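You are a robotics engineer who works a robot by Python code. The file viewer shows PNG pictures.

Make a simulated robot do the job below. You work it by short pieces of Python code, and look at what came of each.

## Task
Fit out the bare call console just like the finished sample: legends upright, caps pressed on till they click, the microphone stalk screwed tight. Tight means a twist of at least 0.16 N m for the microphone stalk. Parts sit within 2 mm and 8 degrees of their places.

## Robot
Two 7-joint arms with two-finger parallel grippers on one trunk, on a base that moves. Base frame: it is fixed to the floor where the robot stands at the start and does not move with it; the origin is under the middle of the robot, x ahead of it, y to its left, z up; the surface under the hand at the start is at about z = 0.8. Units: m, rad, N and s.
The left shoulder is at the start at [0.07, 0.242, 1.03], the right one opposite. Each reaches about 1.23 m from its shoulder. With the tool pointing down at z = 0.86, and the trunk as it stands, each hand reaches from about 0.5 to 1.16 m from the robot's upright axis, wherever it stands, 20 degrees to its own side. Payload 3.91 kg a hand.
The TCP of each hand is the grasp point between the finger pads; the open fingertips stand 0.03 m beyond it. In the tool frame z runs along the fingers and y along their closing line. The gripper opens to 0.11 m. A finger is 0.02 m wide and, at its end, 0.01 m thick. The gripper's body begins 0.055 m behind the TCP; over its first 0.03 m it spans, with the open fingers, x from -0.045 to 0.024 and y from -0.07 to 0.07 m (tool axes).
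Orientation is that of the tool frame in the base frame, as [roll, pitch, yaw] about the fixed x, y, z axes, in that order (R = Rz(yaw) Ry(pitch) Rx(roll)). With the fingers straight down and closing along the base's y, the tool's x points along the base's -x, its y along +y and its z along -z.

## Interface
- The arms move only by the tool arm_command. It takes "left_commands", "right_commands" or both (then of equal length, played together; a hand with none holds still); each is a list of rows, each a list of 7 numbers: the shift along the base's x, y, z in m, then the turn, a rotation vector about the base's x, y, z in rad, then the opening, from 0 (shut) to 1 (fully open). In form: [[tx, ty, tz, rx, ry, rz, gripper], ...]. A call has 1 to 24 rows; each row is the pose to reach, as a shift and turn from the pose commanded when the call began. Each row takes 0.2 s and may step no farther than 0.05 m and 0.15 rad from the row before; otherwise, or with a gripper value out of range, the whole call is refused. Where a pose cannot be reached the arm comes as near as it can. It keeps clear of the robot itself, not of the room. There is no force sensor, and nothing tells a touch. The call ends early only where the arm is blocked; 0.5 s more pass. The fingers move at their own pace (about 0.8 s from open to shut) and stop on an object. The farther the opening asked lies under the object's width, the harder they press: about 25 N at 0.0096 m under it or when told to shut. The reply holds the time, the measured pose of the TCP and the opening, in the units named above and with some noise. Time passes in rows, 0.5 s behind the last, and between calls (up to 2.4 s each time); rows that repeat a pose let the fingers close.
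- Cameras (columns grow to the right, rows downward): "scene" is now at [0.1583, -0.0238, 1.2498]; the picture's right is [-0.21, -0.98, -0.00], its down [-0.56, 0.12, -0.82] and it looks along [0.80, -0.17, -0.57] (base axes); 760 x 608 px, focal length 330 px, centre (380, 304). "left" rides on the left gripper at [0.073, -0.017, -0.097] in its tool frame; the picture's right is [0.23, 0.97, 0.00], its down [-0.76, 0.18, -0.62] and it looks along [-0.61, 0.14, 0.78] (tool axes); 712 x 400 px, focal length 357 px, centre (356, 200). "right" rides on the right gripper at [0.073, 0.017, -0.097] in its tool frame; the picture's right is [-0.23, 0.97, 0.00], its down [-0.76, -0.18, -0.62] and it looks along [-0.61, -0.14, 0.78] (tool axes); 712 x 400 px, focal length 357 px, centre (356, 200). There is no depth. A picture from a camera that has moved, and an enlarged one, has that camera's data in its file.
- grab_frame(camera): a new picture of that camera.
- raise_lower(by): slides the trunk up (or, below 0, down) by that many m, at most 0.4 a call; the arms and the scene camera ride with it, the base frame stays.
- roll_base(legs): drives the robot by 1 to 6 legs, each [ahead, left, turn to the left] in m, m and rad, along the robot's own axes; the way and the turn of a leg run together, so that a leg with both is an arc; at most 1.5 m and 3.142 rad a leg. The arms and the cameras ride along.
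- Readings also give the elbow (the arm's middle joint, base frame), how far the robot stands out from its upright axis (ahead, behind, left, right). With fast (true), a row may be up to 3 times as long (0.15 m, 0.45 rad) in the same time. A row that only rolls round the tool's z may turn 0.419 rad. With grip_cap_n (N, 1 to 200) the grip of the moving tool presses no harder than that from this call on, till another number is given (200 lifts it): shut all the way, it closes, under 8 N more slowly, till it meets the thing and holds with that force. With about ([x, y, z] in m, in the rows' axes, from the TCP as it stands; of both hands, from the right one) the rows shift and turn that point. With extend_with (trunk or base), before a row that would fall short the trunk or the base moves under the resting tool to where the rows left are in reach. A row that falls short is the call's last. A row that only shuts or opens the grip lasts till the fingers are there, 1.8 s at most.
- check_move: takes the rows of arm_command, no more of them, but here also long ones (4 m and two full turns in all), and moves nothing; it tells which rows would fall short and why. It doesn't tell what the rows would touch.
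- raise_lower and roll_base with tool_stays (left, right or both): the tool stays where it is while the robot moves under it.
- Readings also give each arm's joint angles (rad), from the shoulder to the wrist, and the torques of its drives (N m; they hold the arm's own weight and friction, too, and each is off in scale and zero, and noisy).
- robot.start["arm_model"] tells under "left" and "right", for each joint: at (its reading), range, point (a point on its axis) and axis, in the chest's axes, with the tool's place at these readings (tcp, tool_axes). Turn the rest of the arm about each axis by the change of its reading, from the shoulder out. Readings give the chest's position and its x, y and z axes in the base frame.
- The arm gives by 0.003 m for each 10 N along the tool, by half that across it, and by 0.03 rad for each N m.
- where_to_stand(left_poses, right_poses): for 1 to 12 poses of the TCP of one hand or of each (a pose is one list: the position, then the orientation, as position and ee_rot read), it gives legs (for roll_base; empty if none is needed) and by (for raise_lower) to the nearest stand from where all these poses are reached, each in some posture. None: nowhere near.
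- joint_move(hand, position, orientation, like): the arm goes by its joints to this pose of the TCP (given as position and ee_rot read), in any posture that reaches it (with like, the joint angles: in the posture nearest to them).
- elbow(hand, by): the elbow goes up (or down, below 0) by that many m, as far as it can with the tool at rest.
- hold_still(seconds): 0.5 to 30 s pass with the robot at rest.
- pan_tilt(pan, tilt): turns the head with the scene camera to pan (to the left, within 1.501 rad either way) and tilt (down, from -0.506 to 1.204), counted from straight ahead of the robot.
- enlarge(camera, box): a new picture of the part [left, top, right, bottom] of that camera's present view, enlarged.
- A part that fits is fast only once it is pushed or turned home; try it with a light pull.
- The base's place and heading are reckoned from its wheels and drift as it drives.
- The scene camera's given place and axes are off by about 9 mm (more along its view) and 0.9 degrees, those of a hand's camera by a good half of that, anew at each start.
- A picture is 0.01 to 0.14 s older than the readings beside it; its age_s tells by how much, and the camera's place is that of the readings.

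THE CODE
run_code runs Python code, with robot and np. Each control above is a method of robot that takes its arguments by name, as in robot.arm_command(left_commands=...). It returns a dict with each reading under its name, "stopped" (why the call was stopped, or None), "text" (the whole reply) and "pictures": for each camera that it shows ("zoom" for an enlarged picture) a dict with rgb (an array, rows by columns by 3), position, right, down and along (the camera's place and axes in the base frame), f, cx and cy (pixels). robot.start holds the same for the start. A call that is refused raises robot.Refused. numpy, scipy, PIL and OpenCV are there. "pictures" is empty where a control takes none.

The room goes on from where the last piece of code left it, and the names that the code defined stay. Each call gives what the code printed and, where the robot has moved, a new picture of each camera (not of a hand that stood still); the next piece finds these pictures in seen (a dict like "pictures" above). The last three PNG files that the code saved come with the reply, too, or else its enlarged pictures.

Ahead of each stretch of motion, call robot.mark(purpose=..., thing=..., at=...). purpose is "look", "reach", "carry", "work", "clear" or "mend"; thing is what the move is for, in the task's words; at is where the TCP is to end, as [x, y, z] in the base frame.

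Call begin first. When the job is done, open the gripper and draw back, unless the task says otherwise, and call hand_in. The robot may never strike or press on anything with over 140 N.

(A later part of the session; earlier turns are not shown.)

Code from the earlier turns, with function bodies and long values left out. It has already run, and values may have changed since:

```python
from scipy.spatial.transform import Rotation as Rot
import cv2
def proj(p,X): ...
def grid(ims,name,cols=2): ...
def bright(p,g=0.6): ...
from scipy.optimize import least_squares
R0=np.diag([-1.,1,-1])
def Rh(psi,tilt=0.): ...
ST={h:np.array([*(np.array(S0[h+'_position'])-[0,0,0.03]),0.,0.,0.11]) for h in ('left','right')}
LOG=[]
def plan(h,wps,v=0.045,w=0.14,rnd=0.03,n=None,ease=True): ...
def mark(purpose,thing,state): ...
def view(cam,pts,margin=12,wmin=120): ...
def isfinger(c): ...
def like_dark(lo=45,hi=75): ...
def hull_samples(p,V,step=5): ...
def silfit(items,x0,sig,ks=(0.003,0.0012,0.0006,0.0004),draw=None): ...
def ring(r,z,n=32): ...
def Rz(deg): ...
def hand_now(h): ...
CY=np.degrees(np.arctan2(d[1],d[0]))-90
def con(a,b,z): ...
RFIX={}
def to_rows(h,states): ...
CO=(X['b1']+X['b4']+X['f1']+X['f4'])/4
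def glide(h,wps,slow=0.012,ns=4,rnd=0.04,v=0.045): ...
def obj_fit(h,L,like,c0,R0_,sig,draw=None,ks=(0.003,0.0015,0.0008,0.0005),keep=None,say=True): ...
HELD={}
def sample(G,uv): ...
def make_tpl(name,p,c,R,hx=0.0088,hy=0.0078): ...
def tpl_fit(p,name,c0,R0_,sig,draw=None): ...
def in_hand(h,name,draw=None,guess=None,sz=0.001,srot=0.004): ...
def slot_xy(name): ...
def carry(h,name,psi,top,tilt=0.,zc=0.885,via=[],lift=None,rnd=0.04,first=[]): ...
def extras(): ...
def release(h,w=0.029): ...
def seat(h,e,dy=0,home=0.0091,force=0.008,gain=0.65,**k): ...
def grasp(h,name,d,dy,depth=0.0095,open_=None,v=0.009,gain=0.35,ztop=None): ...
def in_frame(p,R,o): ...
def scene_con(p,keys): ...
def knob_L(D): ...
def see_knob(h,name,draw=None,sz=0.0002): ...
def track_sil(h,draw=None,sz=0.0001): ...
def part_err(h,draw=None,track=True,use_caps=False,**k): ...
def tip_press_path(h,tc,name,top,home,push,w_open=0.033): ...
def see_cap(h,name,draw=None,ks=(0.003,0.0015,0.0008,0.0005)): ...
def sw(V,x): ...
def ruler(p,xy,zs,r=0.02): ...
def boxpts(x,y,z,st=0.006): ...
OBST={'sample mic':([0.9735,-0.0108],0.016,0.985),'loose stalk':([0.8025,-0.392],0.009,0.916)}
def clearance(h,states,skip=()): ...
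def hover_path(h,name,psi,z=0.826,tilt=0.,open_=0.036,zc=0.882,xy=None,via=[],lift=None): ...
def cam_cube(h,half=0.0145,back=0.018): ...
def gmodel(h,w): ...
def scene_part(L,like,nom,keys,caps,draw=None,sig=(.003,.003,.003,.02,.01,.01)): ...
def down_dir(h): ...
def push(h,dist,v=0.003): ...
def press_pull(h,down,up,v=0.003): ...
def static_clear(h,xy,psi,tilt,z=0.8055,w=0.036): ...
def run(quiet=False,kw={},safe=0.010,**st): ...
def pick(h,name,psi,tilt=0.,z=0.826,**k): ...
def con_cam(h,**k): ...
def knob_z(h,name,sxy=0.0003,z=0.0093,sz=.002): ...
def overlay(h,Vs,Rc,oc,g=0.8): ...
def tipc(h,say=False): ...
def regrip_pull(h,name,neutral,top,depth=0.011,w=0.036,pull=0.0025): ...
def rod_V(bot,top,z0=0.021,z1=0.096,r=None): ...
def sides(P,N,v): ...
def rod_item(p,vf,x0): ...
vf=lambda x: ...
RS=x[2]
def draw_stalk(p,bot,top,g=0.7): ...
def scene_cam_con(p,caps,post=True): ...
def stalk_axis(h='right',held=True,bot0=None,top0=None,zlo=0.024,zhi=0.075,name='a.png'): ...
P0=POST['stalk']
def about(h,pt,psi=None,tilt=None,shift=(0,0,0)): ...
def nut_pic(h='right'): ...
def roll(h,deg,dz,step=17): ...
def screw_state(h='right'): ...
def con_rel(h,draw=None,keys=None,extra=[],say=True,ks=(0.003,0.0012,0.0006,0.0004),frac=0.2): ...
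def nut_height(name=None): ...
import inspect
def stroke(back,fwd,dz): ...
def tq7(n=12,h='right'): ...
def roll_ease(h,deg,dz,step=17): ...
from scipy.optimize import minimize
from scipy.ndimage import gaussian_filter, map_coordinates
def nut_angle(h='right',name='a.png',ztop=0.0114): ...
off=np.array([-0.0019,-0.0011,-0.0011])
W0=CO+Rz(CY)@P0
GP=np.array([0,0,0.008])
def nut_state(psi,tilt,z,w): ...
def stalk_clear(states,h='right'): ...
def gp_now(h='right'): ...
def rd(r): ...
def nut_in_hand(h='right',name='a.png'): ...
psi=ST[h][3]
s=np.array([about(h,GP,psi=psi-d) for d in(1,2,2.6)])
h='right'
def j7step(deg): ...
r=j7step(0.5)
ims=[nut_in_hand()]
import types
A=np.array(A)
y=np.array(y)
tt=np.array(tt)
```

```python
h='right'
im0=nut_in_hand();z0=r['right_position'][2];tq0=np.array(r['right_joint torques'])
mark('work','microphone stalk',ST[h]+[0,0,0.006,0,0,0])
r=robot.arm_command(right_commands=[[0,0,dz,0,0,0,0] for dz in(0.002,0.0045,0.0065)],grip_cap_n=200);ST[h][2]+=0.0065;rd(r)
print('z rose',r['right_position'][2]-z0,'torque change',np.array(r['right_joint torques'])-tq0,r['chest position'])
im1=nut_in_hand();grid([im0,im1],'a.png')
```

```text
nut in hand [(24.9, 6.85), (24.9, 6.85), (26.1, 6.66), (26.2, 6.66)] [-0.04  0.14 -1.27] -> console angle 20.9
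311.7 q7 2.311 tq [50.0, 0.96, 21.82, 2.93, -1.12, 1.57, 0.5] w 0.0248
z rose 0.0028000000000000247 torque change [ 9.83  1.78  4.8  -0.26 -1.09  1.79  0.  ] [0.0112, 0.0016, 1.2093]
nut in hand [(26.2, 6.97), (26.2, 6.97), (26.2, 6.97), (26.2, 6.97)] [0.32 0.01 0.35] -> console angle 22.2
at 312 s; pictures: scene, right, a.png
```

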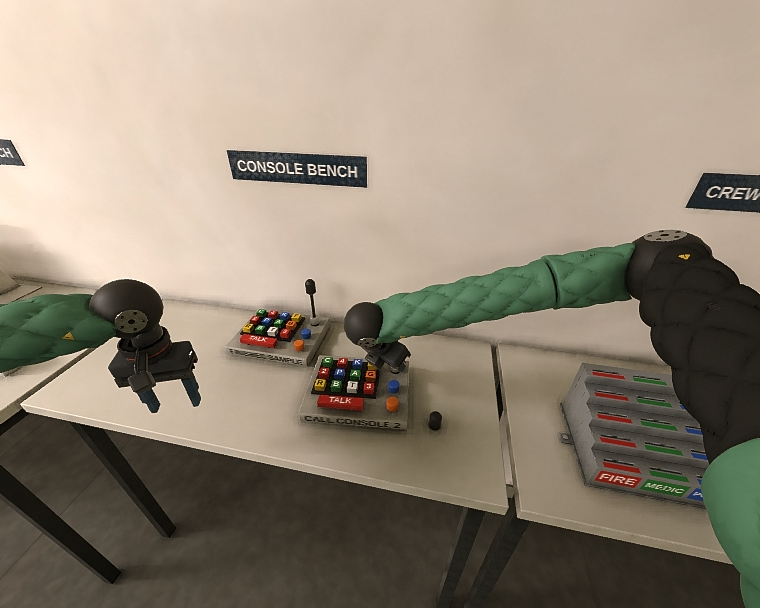

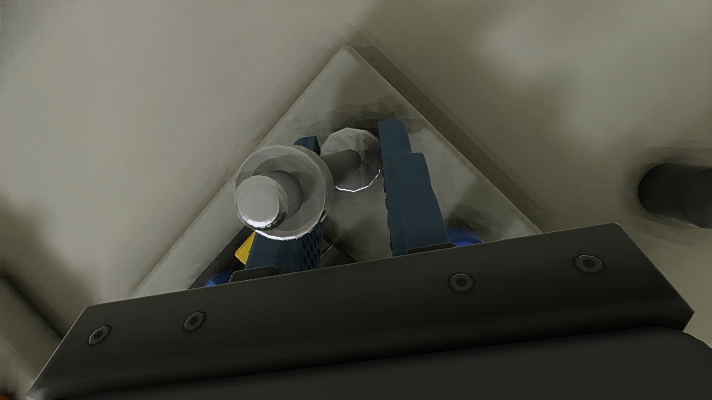

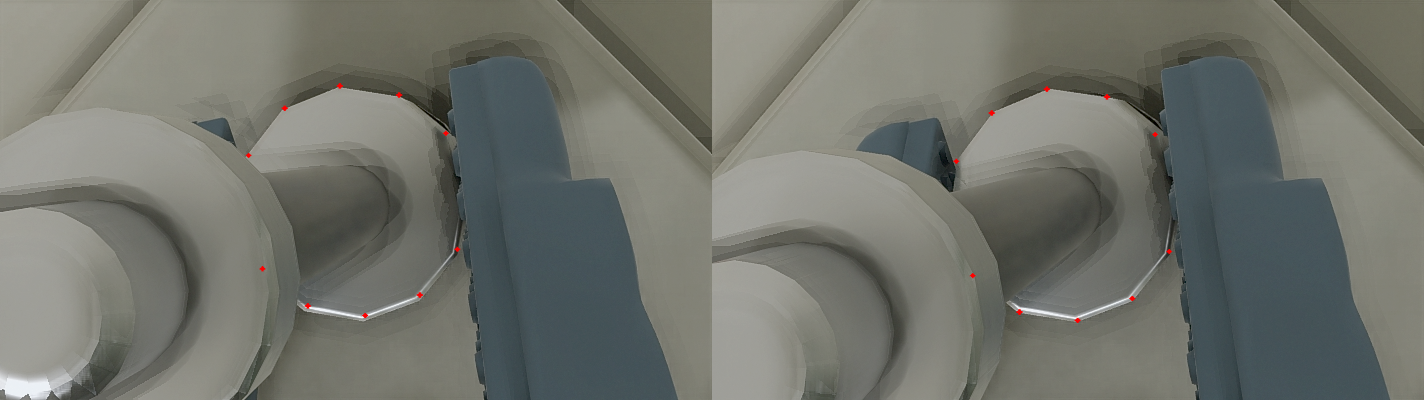

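```python
h='right'
p1=view('scene',[con(-0.11,-0.14,0.80),con(0.07,-0.14,0.80),con(-0.11,0.0,0.80)])
mark('work','microphone stalk',ST[h]-[0,0,0.0065,0,0,0])
r=robot.arm_command(right_commands=[[0,0,dz,0,0,0,0] for dz in(-0.002,-0.0045,-0.006,-0.0065)]);ST[h][2]-=0.0065;rd(r)
print(r['right_position'])
p2=view('scene',[con(-0.11,-0.14,0.80),con(0.07,-0.14,0.80),con(-0.11,0.0,0.80)])
im2=nut_in_hand()
grid([bright(p1),bright(p2),im1,im2],'a.png')
```

```text
312.6 q7 2.314 tq [41.39, -1.56, 17.81, 3.05, -0.27, -0.01, 0.41] w 0.0248
[0.7265, -0.1889, 0.8712]
nut in hand [(26.7, 6.95), (26.7, 6.95), (26.7, 6.95), (26.7, 6.95)] [0.2  0.09 0.33] -> console angle 22.7
at 313 s; pictures: scene, a.png
```

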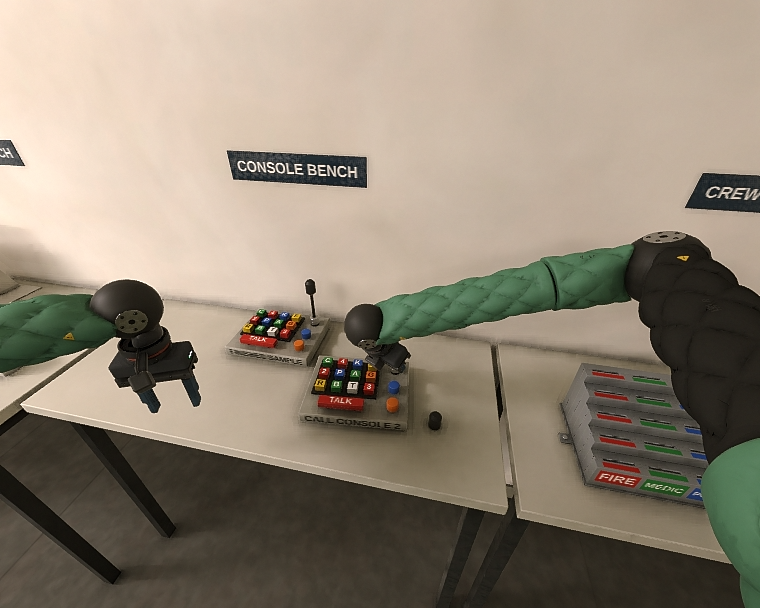

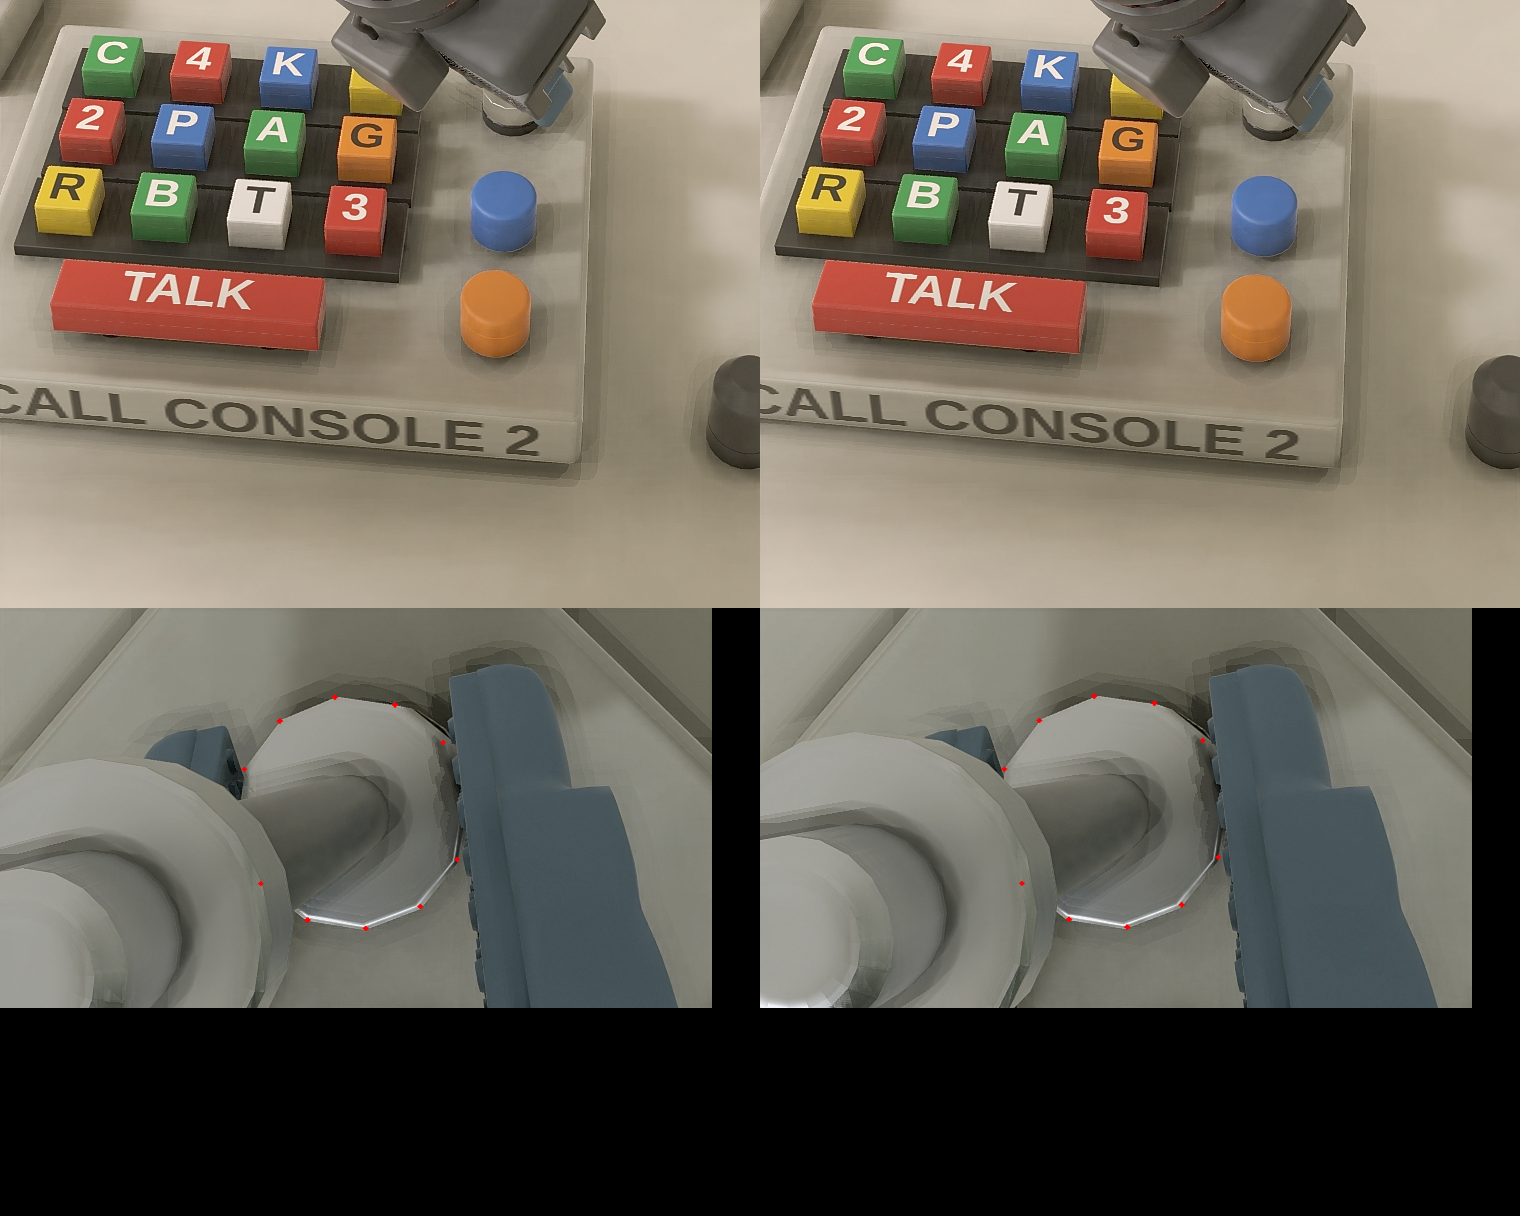

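```python
pa=view('scene',[[0.585,-0.255,0.82]]);pb=view('scene',[[0.9735,-0.011,0.93]])
pc=view('right',np.vstack([ring(0.02,0.80),ring(0.02,0.845)])+[0.585,-0.255,0])
grid([bright(pa),bright(pb),bright(pc)],'a.png')
```

```text
at 313 s; pictures: a.png
```

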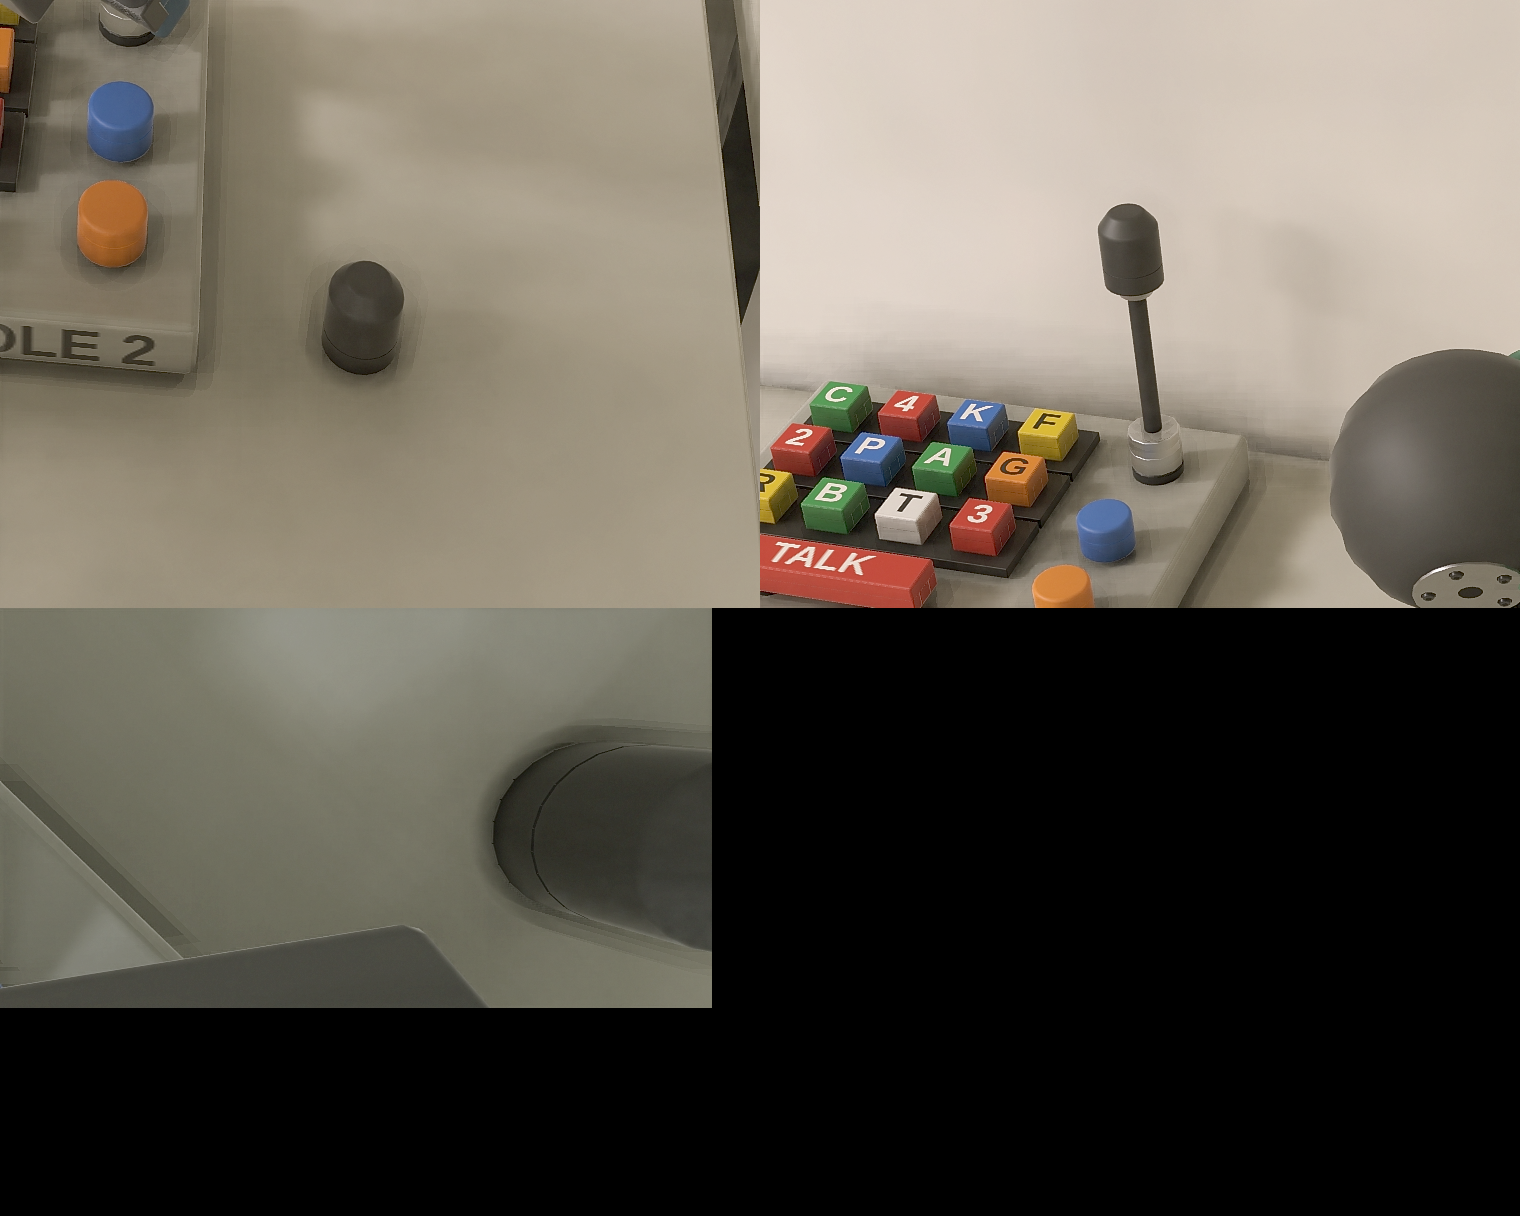

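```python
def head_L(D): return np.vstack([ring(D[0],0,20),ring(D[0],D[1],20),ring(D[3],D[2],20)])
print(pa['rgb'][320,365],pa['rgb'][320,420],pa['rgb'][280,350],pb['rgb'][250,370],pb['rgb'][250,430],pc['rgb'][230,600],pc['rgb'][230,450])
dr=[]
x,q=silfit([(pa,lambda x:head_L(x[2:])+[x[0],x[1],0.8002],like_dark(35,70))],[0.585,-0.255,0.014,0.030,0.039,0.007],[.02,.02,.002,.005,.005,.003],ks=(0.012,0.006,0.003,0.0015,0.001),draw=dr);print(np.round(x,4),q)
HX=x.copy()
x,q=silfit([(pb,lambda x:head_L(x[3:])+[0.9735+x[0],-0.011+x[1],x[2]],like_dark(50,110))],[0,0,0.94,*HX[2:]],[.001,.01,.02,.002,.005,.005,.003],ks=(0.012,0.006,0.003,0.0015,0.001),draw=dr);print(np.round(x,4),q)
HS=x.copy()
x,q=silfit([(pc,lambda x:head_L(HX[2:])+[x[0],x[1],0.8002],like_dark(15,32))],HX[:2],[.02,.02],ks=(0.008,0.004,0.002,0.001),draw=dr);print(np.round(x,4),q)
grid(dr,'a.png')
```

```text
[30 28 22] [78 69 50] [30 25 19] [27 23 18] [186 167 149] [18 18 13] [67 65 52]
[ 0.5785 -0.2441  0.0136  0.0373  0.0448  0.0082] [(40, 65)]
[0.     0.0005 0.9432 0.0138 0.03   0.0374 0.0084] [(47, 52)]
[ 0.5837 -0.2468] [(38, 212)]
at 313 s; pictures: a.png
```

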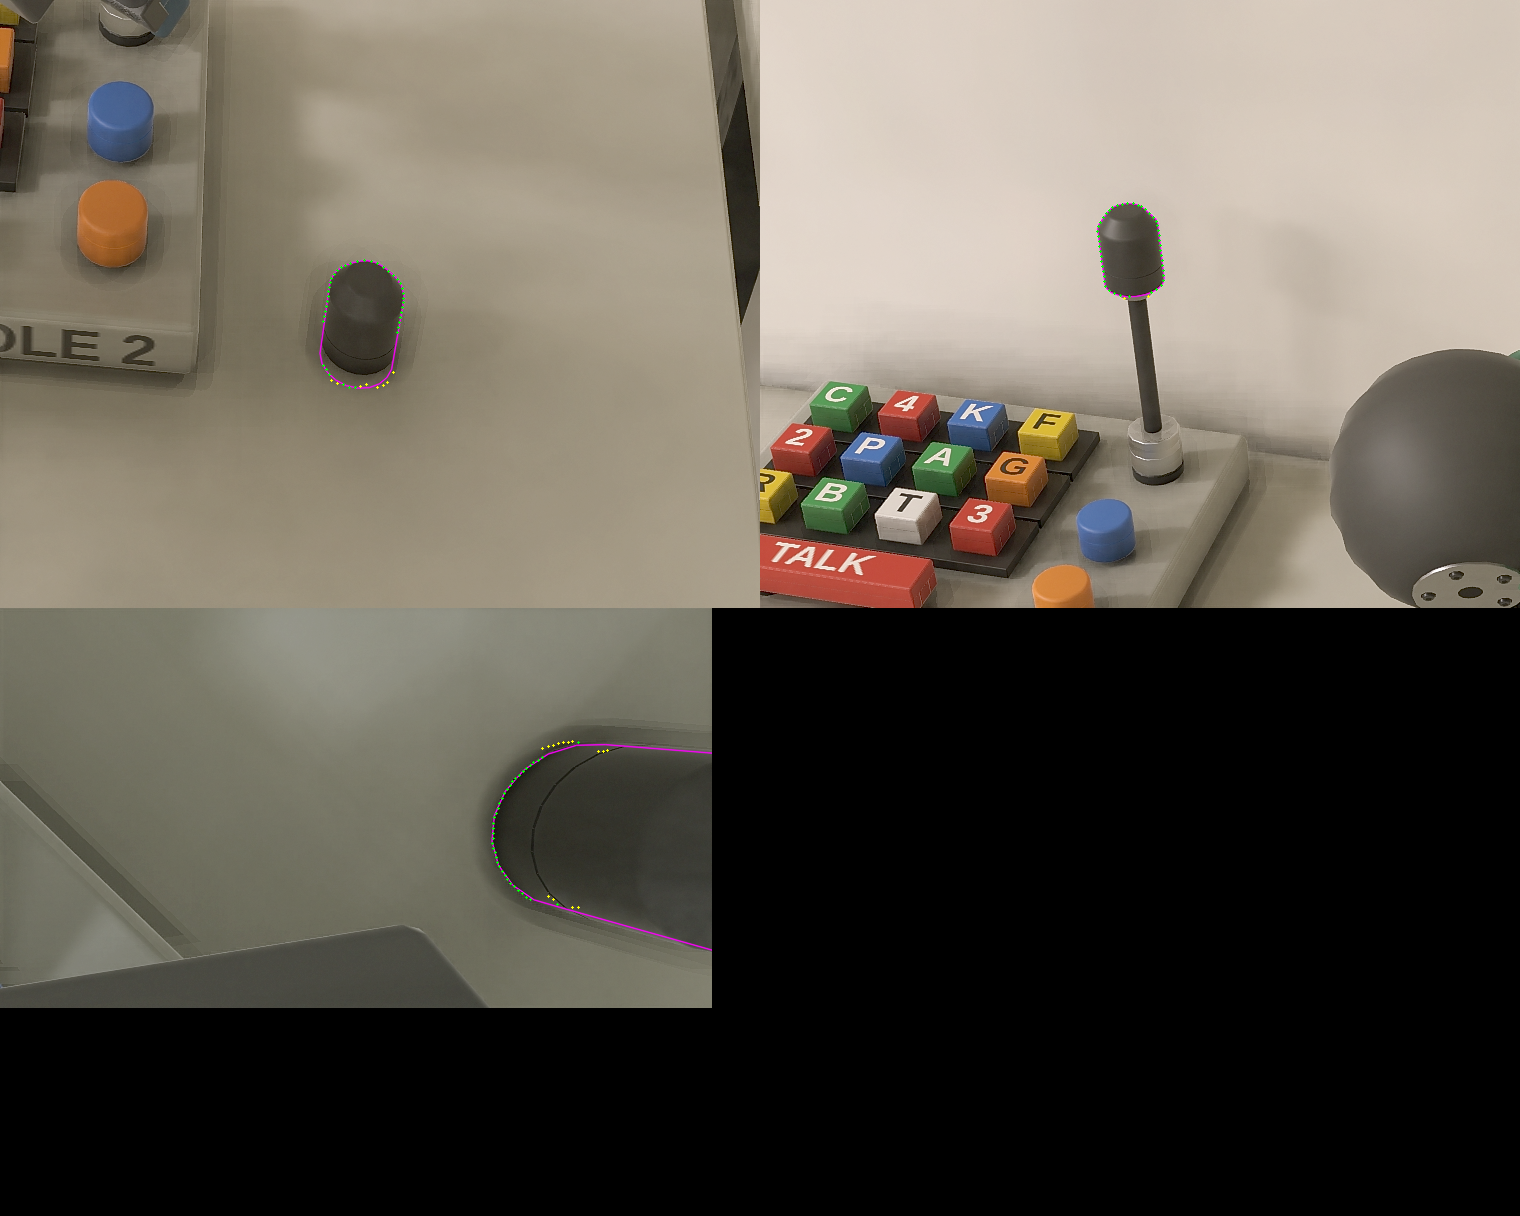

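```python
HD=np.array([0.014,0.030,0.0378,0.0082])
x,q=silfit([(pa,lambda x:head_L(HD)+[x[0],x[1],0.8002],like_dark(25,48))],[0.585,-0.246],[.02,.02],ks=(0.003,0.0015,0.001));print(np.round(x,4),q)
HXY=np.array([0.5848,-0.2466]);h='right'
OBST['stalk']=(list(W0[:2]),0.008,0.951);OBST['head']=(list(HXY),0.014,0.838)
b=ST[h].copy();b[5]=0.044
keep=ST[h].copy();ST[h]=b
lean=(Rh(b[3],0)@R0)[:,0]
w1=b.copy();w1[:3]+=[0,0,0.045]+lean*0.045;w1[4]=22;w1[5]=0.046
hv=np.array([*(HXY-off[:2]),0.850,-255,0,0.046])
w2=hv.copy();w2[:2]+=[0.02,0.03];w2[2]=0.895;w2[4]=3
s=glide(h,[w1,w2,hv],slow=0.008,ns=3)
stalk_clear(s);c=clearance(h,s);ST[h]=keep
rows=np.vstack([b,s])
# the fingers open first, with the wrist as it stands
txt=robot.check_move(right_commands=to_rows(h,s))['text'];print(len(s),txt);print(np.round(s,3))
```

```text
[ 0.5837 -0.2469] [(55, 60)]
stalk clearance {'body': 0.0129, 'upper': 0.025, 'cam': 0.0463}
clearance {'wall': (0.1867, 'fingers'), 'sample mic': (0.2274, 'body'), 'stalk': (0.0117, 'fingers'), 'head': (0.0139, 'fingers')}
11 every row is in reach
[[   0.727   -0.187    0.858 -232.9     27.522    0.045]
 [   0.709   -0.172    0.88  -233.911   22.756    0.046]
 [   0.684   -0.176    0.89  -238.31    17.46     0.046]
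 [   0.66    -0.188    0.892 -243.491   12.894    0.046]
 [   0.636   -0.201    0.893 -248.722    8.383    0.046]
 [   0.609   -0.218    0.888 -253.676    3.618    0.046]
 [   0.593   -0.236    0.87  -255.       0.998    0.046]
 [   0.587   -0.246    0.858 -255.       0.       0.046]
 [   0.587   -0.246    0.854 -255.       0.       0.046]
 [   0.587   -0.246    0.851 -255.       0.       0.046]
 [   0.587   -0.246    0.85  -255.       0.       0.046]]
at 313 s; pictures: scene
```

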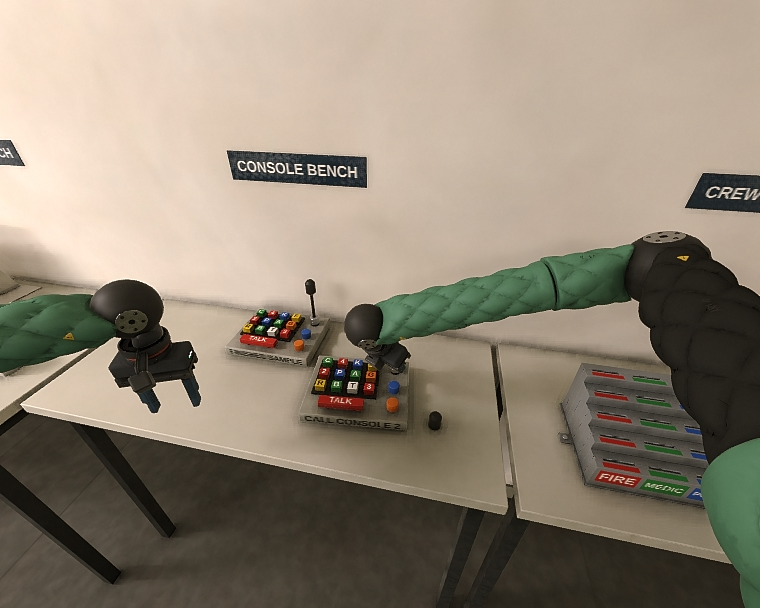

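```python
h='right'
mark('clear','microphone stalk',s[1])
r=robot.arm_command(right_commands=[[0,0,0,0,0,0,0.044/0.11]]);ST[h][5]=0.044;rd(r)
robot.mark(purpose='reach',thing='microphone head',at=[float(HXY[0]),float(HXY[1]),0.842])
r=run(right=s)
dr=[];c,R_,q=obj_fit(h,head_L(HD),like_dark(15,32),np.r_[HXY,0.8002],np.eye(3),[.004,.004,.0005,1e-4,1e-4,1e-4],draw=dr)
t,F=hand_now(h);print('head in hand frame',np.round(F.T@(c-t)*1e3,2),'world d',np.round((c-t)*1e3,2))
grid(dr+[bright(view('scene',[con(0.0,-0.09,0.88)]))],'a.png')
```

```text
314.0 q7 2.314 tq [40.96, 1.31, 16.91, 2.64, 0.07, 0.67, 0.31] w 0.0438
right tip [ 0.5854 -0.2479  0.8496] err mm [-1.3 -2.4 -0.4] rot [ 0.002  -0.0073 -0.001 ] w 0.0455 elbow z 1.1733 q7 2.524 tq [29.98, 3.56, 15.43, 3.91, 0.44, 0.43, 0.4]
  fit d [-1.04  1.38  0.05] rot deg [-0. -0.  0.] [(13, 163)]
head in hand frame [  1.53   1.73 -51.68] world d [ -1.65   1.08 -51.69]
at 317 s; pictures: scene, right, a.png
```

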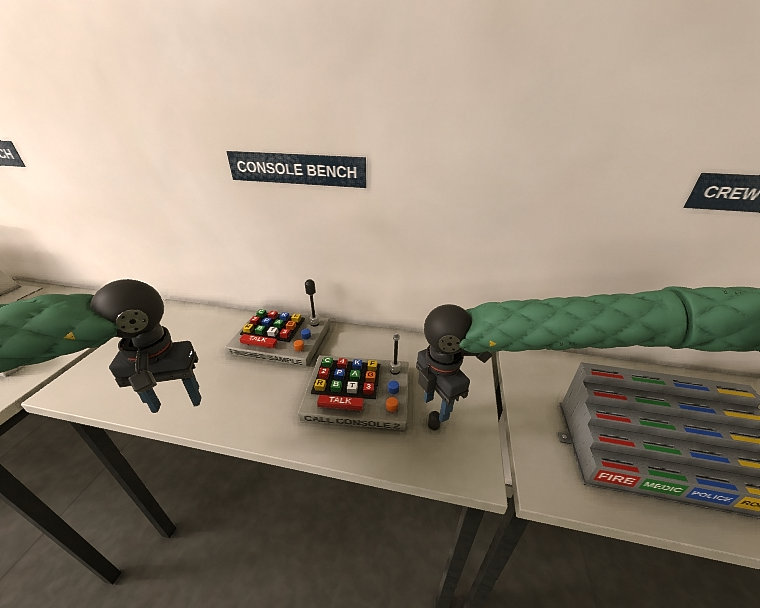

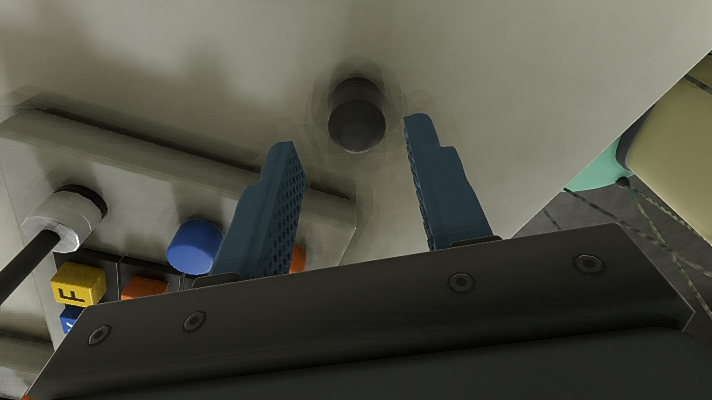

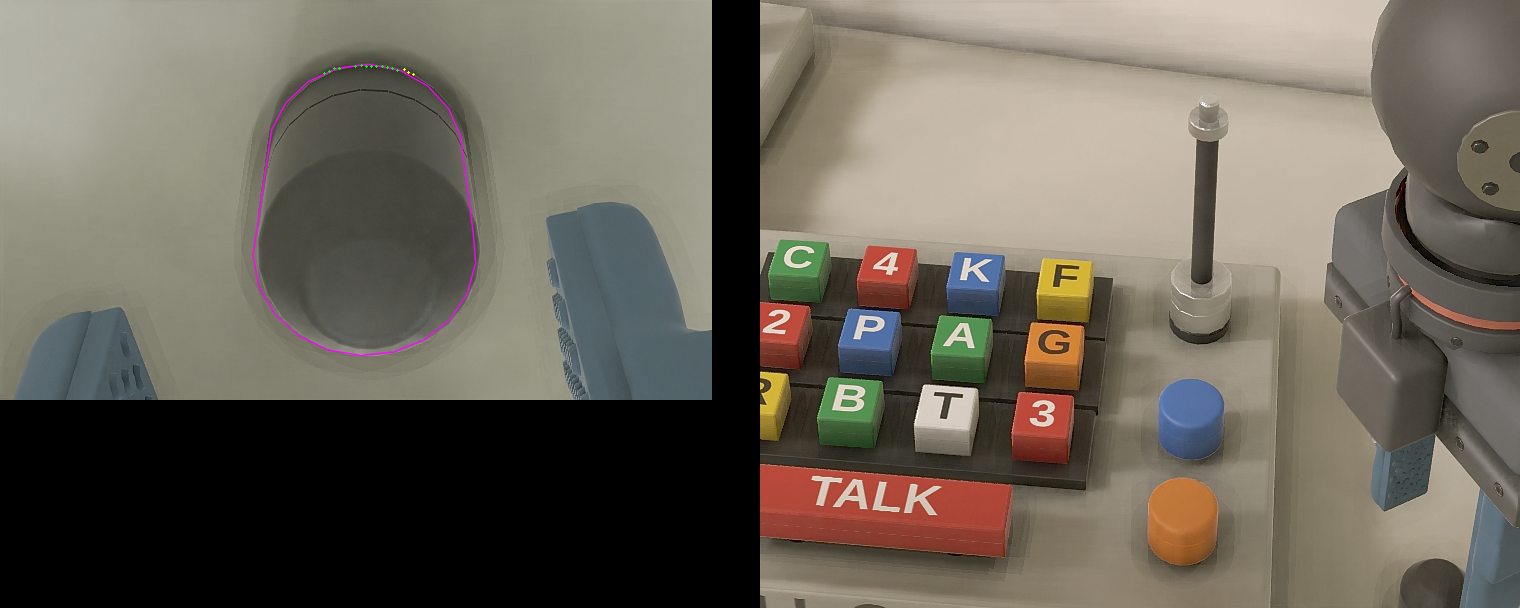

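```python
def edge_fit(items,x0,st,prior=None,sigs=(4,2,1.2),draw=None):
    "items: (picture, verts(x), sign, keep); the outline is brighter outside for sign +1, either way for 0"
    x=np.array(x0,float);st=np.array(st,float);x0=x.copy()
    for sg in sigs:
        D=[]
        for p,vf,sign,keep in items:
            L=gaussian_filter(np.sqrt(p['rgb'].astype(float).mean(2)),sg);gy,gx=np.gradient(L)
            V=vf(x);A,B,T,N=hull_samples(p,V);uv0=proj(p,V);uv=uv0[A]*(1-T)+uv0[B]*T
            fm=cv2.dilate(cv2.morphologyEx(isfinger(p['rgb'].astype(float)).astype(np.uint8),cv2.MORPH_OPEN,np.ones((5,5))),np.ones((21,21)))
            ok=(uv[:,0]>6)&(uv[:,1]>6)&(uv[:,0]<L.shape[1]-6)&(uv[:,1]<L.shape[0]-6);ii=np.clip(uv.astype(int),0,[L.shape[1]-1,L.shape[0]-1]);ok&=fm[ii[:,1],ii[:,0]]==0
            if keep is not None: ok&=keep(V[A]*(1-T)+V[B]*T,N)
            D.append((p,vf,sign,gx,gy,A[ok],B[ok],T[ok],N[ok]))
        def f(y):
            s=0;xx=x+y*st
            for p,vf,sign,gx,gy,A,B,T,N in D:
                uv0=proj(p,vf(xx));uv=uv0[A]*(1-T)+uv0[B]*T;c=[uv[:,1]-.5,uv[:,0]-.5]
                g=N[:,0]*map_coordinates(gx,c,order=1)+N[:,1]*map_coordinates(gy,c,order=1)
                g=np.abs(g) if sign==0 else g*sign;s+=np.mean(np.tanh(g*sg/0.5))
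            return -s+(0 if prior is None else 0.02*np.sum(((xx-x0)/prior)**2))
        n=len(x);o=minimize(f,np.zeros(n),method='Nelder-Mead',options=dict(initial_simplex=np.vstack([np.zeros(n),np.eye(n)*sg/2]),xatol=.01,fatol=1e-5,maxiter=3000));x=x+o.x*st
    if draw is not None:
        ims={}
        for p,vf,sign,gx,gy,A,B,T,N in D:
            im=ims.setdefault(id(p),bright(p,0.5).copy());uv0=proj(p,vf(x));uv=uv0[A]*(1-T)+uv0[B]*T
            for a in uv[::2]: cv2.circle(im,tuple(np.round((a-.5)*8).astype(int).tolist()),8,(255,0,255),-1,cv2.LINE_AA,3)
        draw+=list(ims.values())
    return x,-o.fun
def head_L(D): return np.vstack([ring(D[0],0,40),ring(D[0],D[1],40),ring(D[3],D[2],40)])
p=view(h,head_L(HD)+np.r_[HXY,0.8002],16);t,F=hand_now(h);dr=[]
x,sc=edge_fit([(p,lambda x:head_L([x[2],x[3],x[3]+0.0078,0.0082])+[x[0],x[1],0.8002],1,None)],[c[0],c[1],0.0138,0.029],[.0004,.0004,.0002,.0008],draw=dr)
print(np.round(x,4),sc);c=np.r_[x[:2],0.8002]
print('head in hand frame',np.round(F.T@(c-t)*1e3,2),'world d',np.round((c-t)*1e3,2));grid(dr,'a.png',1)
```

```text
[ 0.5834 -0.2481  0.014   0.033 ] 0.4605777617162521
head in hand frame [ -1.2    2.86 -51.72] world d [ -2.05  -1.86 -51.74]
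at 317 s; pictures: a.png
```

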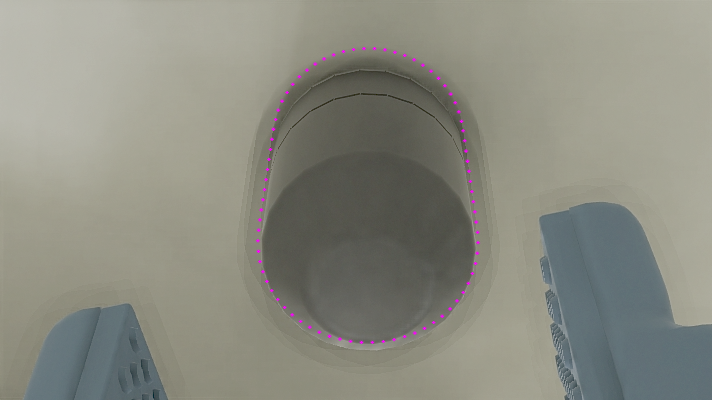

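```python
def resid(x):
    b0=proj(p,ring(x[2],0.8002,200)+[x[0],x[1],0]);b1=proj(p,ring(x[2],0.8002+x[3],200)+[x[0],x[1],0])
    return [b0[:,1].min()-70,b1[:,1].min()-152,b1[:,1].max()-348,b1[:,0].min()-262,b1[:,0].max()-475]
o=least_squares(resid,[0.584,-0.246,0.014,0.03],x_scale=1e-3);x=o.x;print(np.round(x,4),np.round(o.fun,1))
c=np.r_[x[:2],0.8002];d=c-t
print('head in hand frame',np.round(F.T@d*1e3,2),'world d',np.round(d*1e3,2),'tip-cmd',np.round((t-ST[h][:3])*1e3,1))
im=bright(p,0.5).copy()
for r_,z_ in((x[2],0),(x[2],0.006),(x[2],x[3]),(0.008,0.038)):
    for a in proj(p,ring(r_,z_,40)+c): cv2.circle(im,tuple(np.round((a-.5)*8).astype(int).tolist()),8,(255,0,255),-1,cv2.LINE_AA,3)
grid([im],'a.png',1)
```

```text
[ 0.5832 -0.2451  0.014   0.0292] [ 0.   0.5 -0.6 -0.5  0.5]
head in hand frame [  1.77   2.24 -51.72] world d [ -2.21   1.18 -51.74] tip-cmd [-1.3 -0.8  1.9]
at 317 s; pictures: a.png
```

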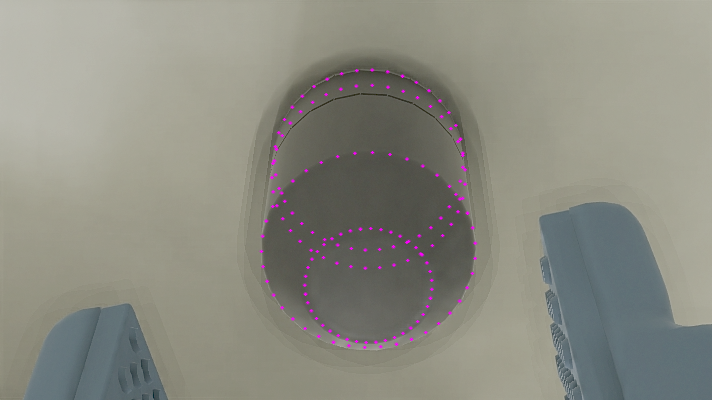

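```python
h='right';HD=np.array([0.014,0.0292,0.038,0.0082]);OBST.pop('head',None)
a=ST[h].copy();g=a.copy();g[:2]+=0.75*d[:2];g[2]=0.8105;g[5]=0.042
m=g.copy();m[2]=0.835
s=plan(h,[m,g],v=0.013,rnd=0.004);cl=s[-1].copy();cl[5]=0
mark('reach','microphone head',cl)
r=run(right=np.vstack([s,cl]))
t,F=hand_now(h);print('head foot in hand frame',np.round(F.T@(c-t)*1e3,2))
p=view(h,head_L(HD)+c,16);t,F=hand_now(h);ph=in_frame(p,F,t);ch=F.T@(c-t)
im=bright(p,0.5).copy()
for r_,z_ in((.014,0),(.014,0.009),(.014,HD[1]),(0.008,0.038)):
    for a in proj(ph,ring(r_,z_,40)+ch): cv2.circle(im,tuple(np.round((a-.5)*8).astype(int).tolist()),8,(255,0,255),-1,cv2.LINE_AA,3)
grid([bright(p,0.5),im],'a.png',2)
```

```text
right tip [ 0.5856 -0.2475  0.8105] err mm [ 0.6 -2.9  0. ] rot [-0.0008 -0.005  -0.005 ] w 0.0263 elbow z 1.1559 q7 2.529 tq [30.57, 5.37, 15.95, 5.24, 0.45, 0.34, 0.43]
head foot in hand frame [  0.84   1.42 -11.19]
at 319 s; pictures: scene, right, a.png
```

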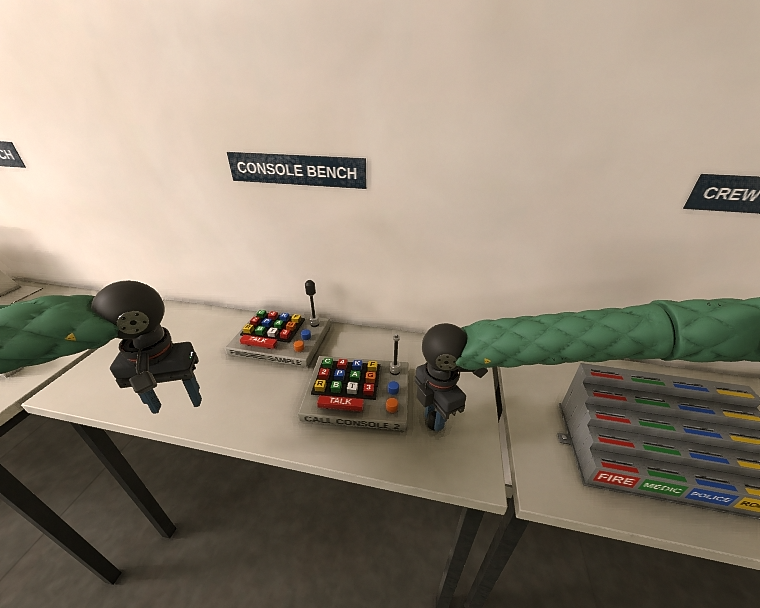

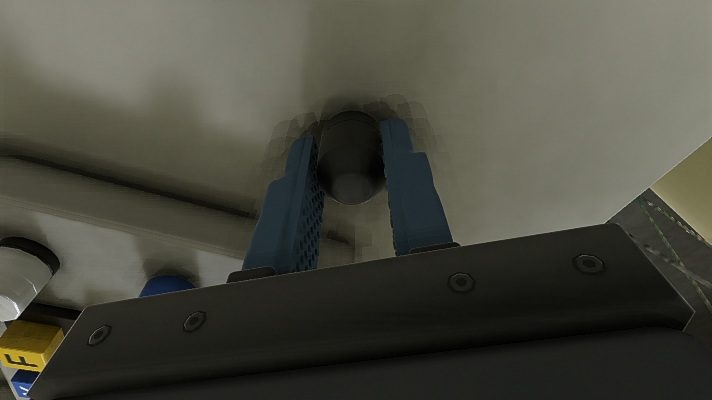

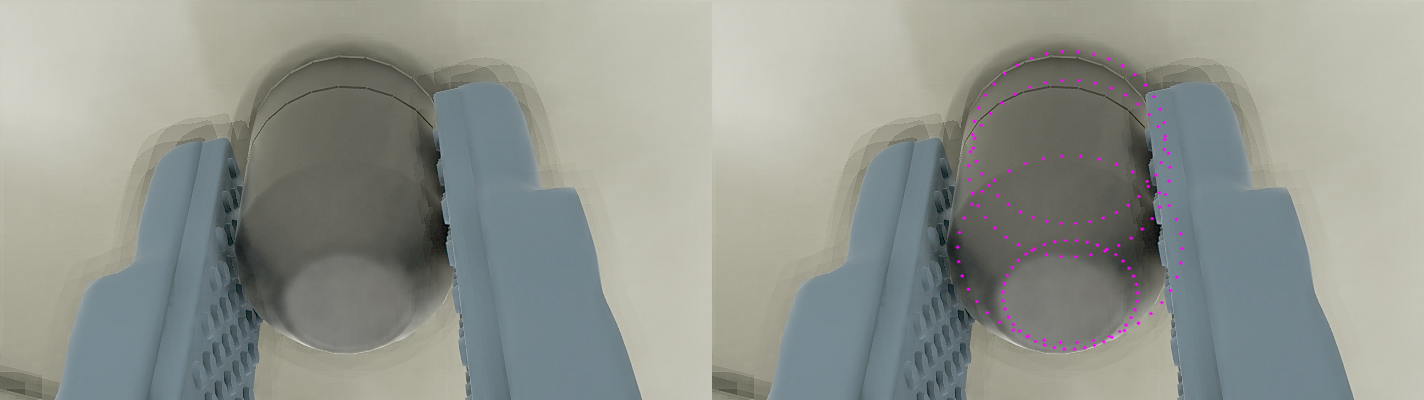

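```python
h='right'
def resid(x):
    c_=[x[0],x[1],ch[2]];b0=proj(ph,ring(.014,0,200)+c_);b1=proj(ph,ring(.014,HD[1],200)+c_)
    return [b0[:,1].min()-56,b1[:,1].min()-161,b1[:,1].max()-353,b1[:,0].min()-236]
o=least_squares(resid,ch[:2],x_scale=1e-3);print(np.round(o.x*1e3,2),np.round(o.fun,1))
HC=np.r_[o.x,ch[2]];HELD[h]=dict(name='head',c=HC)
psi=-265;tgt=W0+[0,0,0.1074+0.008]-Rh(psi,0)@R0@HC-off
hv=np.r_[tgt,psi,0,0];a=ST[h].copy()
w1=a.copy();w1[2]=0.90;w1[:2]+=[0.01,0.003]
w2=hv.copy();w2[:2]=hv[:2]+0.45*(a[:2]-hv[:2]);w2[2]=hv[2]+0.022;w2[3]=-262
w3=hv.copy();w3[2]+=0.018
s=glide(h,[w1,w2,w3,hv],slow=0.007,ns=3)
OBST['stalk']=(list(W0[:2]),0.008,0.951)
clearance(h,s);print(np.round(s,3))
txt=robot.check_move(right_commands=to_rows(h,s))['text'];print(txt)
if txt.startswith('every row'):
    mark('carry','microphone head',hv-[0,0,0.018,0,0,0]);r=run(right=s)
    p1=view(h,np.vstack([ring(0.016,0.09),ring(0.016,0.15)])+W0,10);p2=view('scene',[con(0.02,-0.10,0.915)])
    grid([bright(p1),bright(p2)],'a.png')
```

```text
[ 1.48 -0.02] [ 1.9  2.1 -4.9 -0. ]
clearance {'wall': (0.1407, 'wrist'), 'sample mic': (0.2348, 'body'), 'stalk': (0.019, 'fingers')}
[[   0.587   -0.244    0.831 -255.       0.       0.   ]
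 [   0.592   -0.243    0.867 -255.019    0.       0.   ]
 [   0.604   -0.239    0.907 -255.945    0.       0.   ]
 [   0.627   -0.231    0.941 -258.155    0.       0.   ]
 [   0.654   -0.222    0.973 -260.653    0.       0.   ]
 [   0.69    -0.211    0.99  -263.02     0.       0.   ]
 [   0.722   -0.2      0.988 -264.494    0.       0.   ]
 [   0.733   -0.197    0.977 -265.       0.       0.   ]
 [   0.733   -0.197    0.974 -265.       0.       0.   ]
 [   0.733   -0.197    0.971 -265.       0.       0.   ]
 [   0.733   -0.197    0.97  -265.       0.       0.   ]]
every row is in reach
right tip [ 0.7316 -0.1987  0.9686] err mm [-1.5 -2.1 -1.4] rot [-0.0024 -0.0068  0.0025] w 0.0262 elbow z 1.2204 q7 2.571 tq [39.81, 0.19, 18.5, 1.18, 0.51, 0.31, 0.39]
at 322 s; pictures: scene, right, a.png
```

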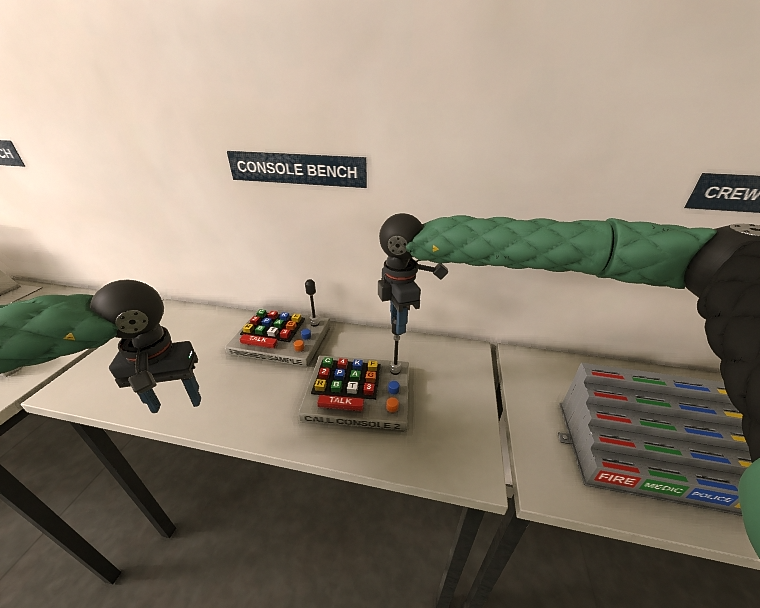

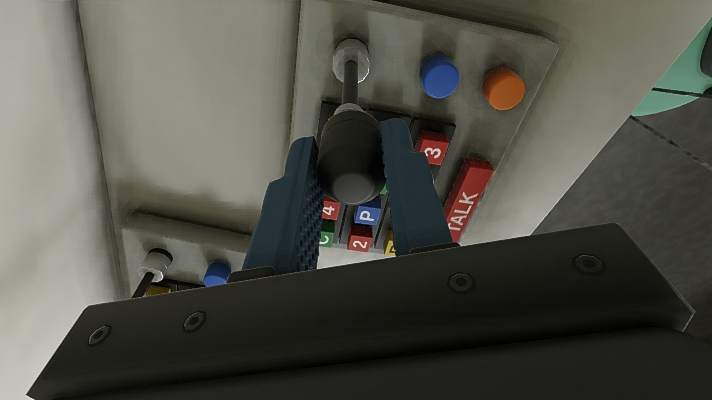

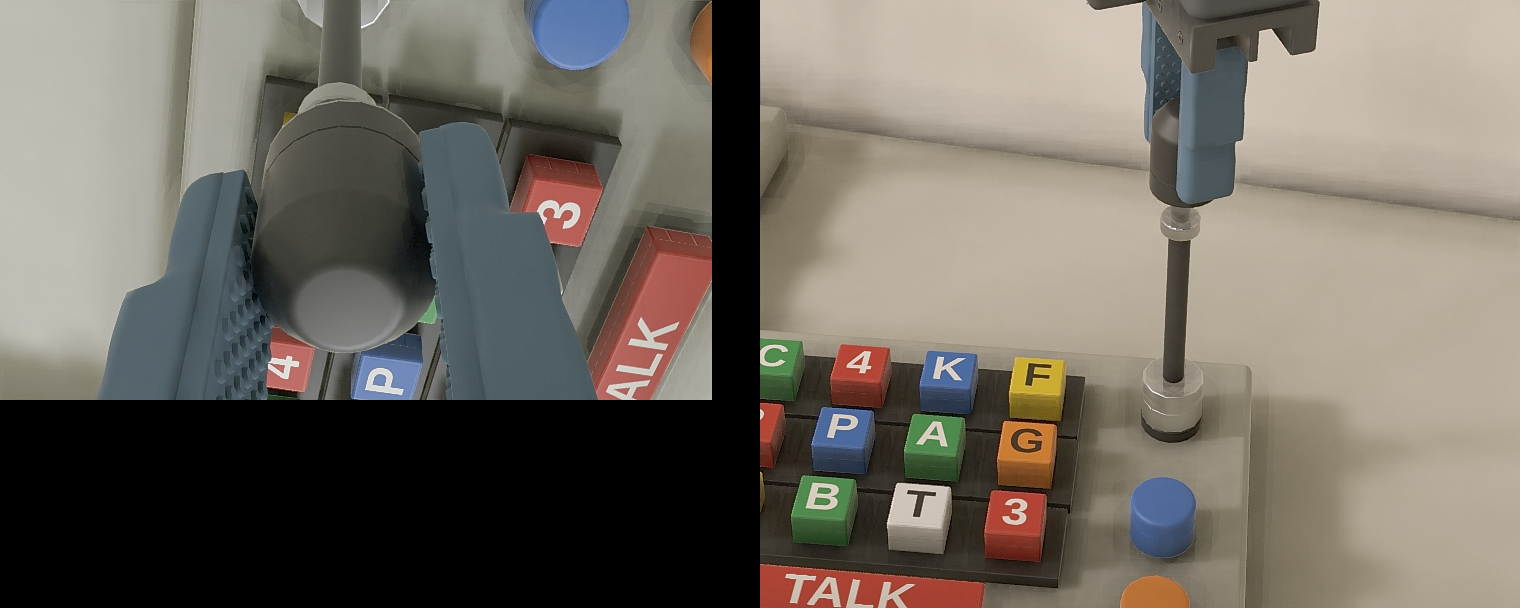

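```python
def head_err(h='right',name='a.png',zhi=0.088):
    Rc,oc=con_cam(h);t,F=hand_now(h);Hc=Rc.T@(t+F@HC-oc);Fc=Rc.T@F
    ph=in_frame(view(h,(np.vstack([ring(0.014,0.03),ring(0.016,0.14)])+P0)@Rc.T+oc,8),Rc,oc)
    ps=view('scene',[con(0.02,-0.10,0.90)]);Rs,os_=scene_cam_con(ps,['F','G','n3','K','A']);ps=in_frame(ps,Rs,os_)
    B=P0+[0,0,-0.0066];C_=B+[0,0,0.1015]
    vf=lambda x:rod_V(B+[x[0],x[1],0],C_+[x[2],x[3],0],0.024,zhi,r=x[4]);x0=np.array([0,0,0,0,RS])
    x,q=silfit([rod_item(p,vf,x0) for p in(ph,ps)],x0,[.001,.001,.002,.002,.0003],ks=(0.003,0.002,0.001,0.0008))
    C_=C_+[x[2],x[3],0];B=B+[x[0],x[1],0];pin=B+(C_-B)*0.114/0.1015
    print('rod',np.round(x*1e3,2),q,'| head foot from pin top mm',np.round((Hc-pin)*1e3,2),'lean deg',np.round(np.degrees(Fc[:2,2]),2),'tip-cmd',np.round((CO+Rz(CY)@(Rc.T@(t-oc))-ST[h][:3])*1e3,1))
    ims=[]
    for p in(ph,ps):
        im=bright(p).copy()
        for pts,colr in((np.vstack([ring(.014,z,40) for z in(0,HD[1])])@Fc.T+Hc,(255,0,255)),(np.vstack([ring(.008,z,24) for z in(-0.015,-0.010)])+pin,(0,255,0))):
            for a in proj(p,pts): cv2.circle(im,tuple(np.round((a-.5)*8).astype(int).tolist()),6,colr,-1,cv2.LINE_AA,3)
        if p is ps:
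            u,v=proj(p,pin).astype(int);im=cv2.resize(im[max(v-120,0):v+80,u-100:u+100],None,fx=3,fy=3,interpolation=cv2.INTER_CUBIC)
        ims.append(im)
    grid(ims,name);return Hc-pin
e=head_err()
```

```text
scene fit [ 1.76  0.03  0.01 14.61 -0.    0.   10.87] [(33, 44), (46, 48), (50, 50), (37, 43), (39, 48), (42, 44), (25, 44)]
rod [ 0.14 -0.27 -0.46 -0.21  4.36] [(27, 58), (49, 62)] | head foot from pin top mm [-1.22 -0.32  7.74] lean deg [-0.26 -0.05] tip-cmd [-3.8 -1.  -1.4]
at 322 s; pictures: a.png
```

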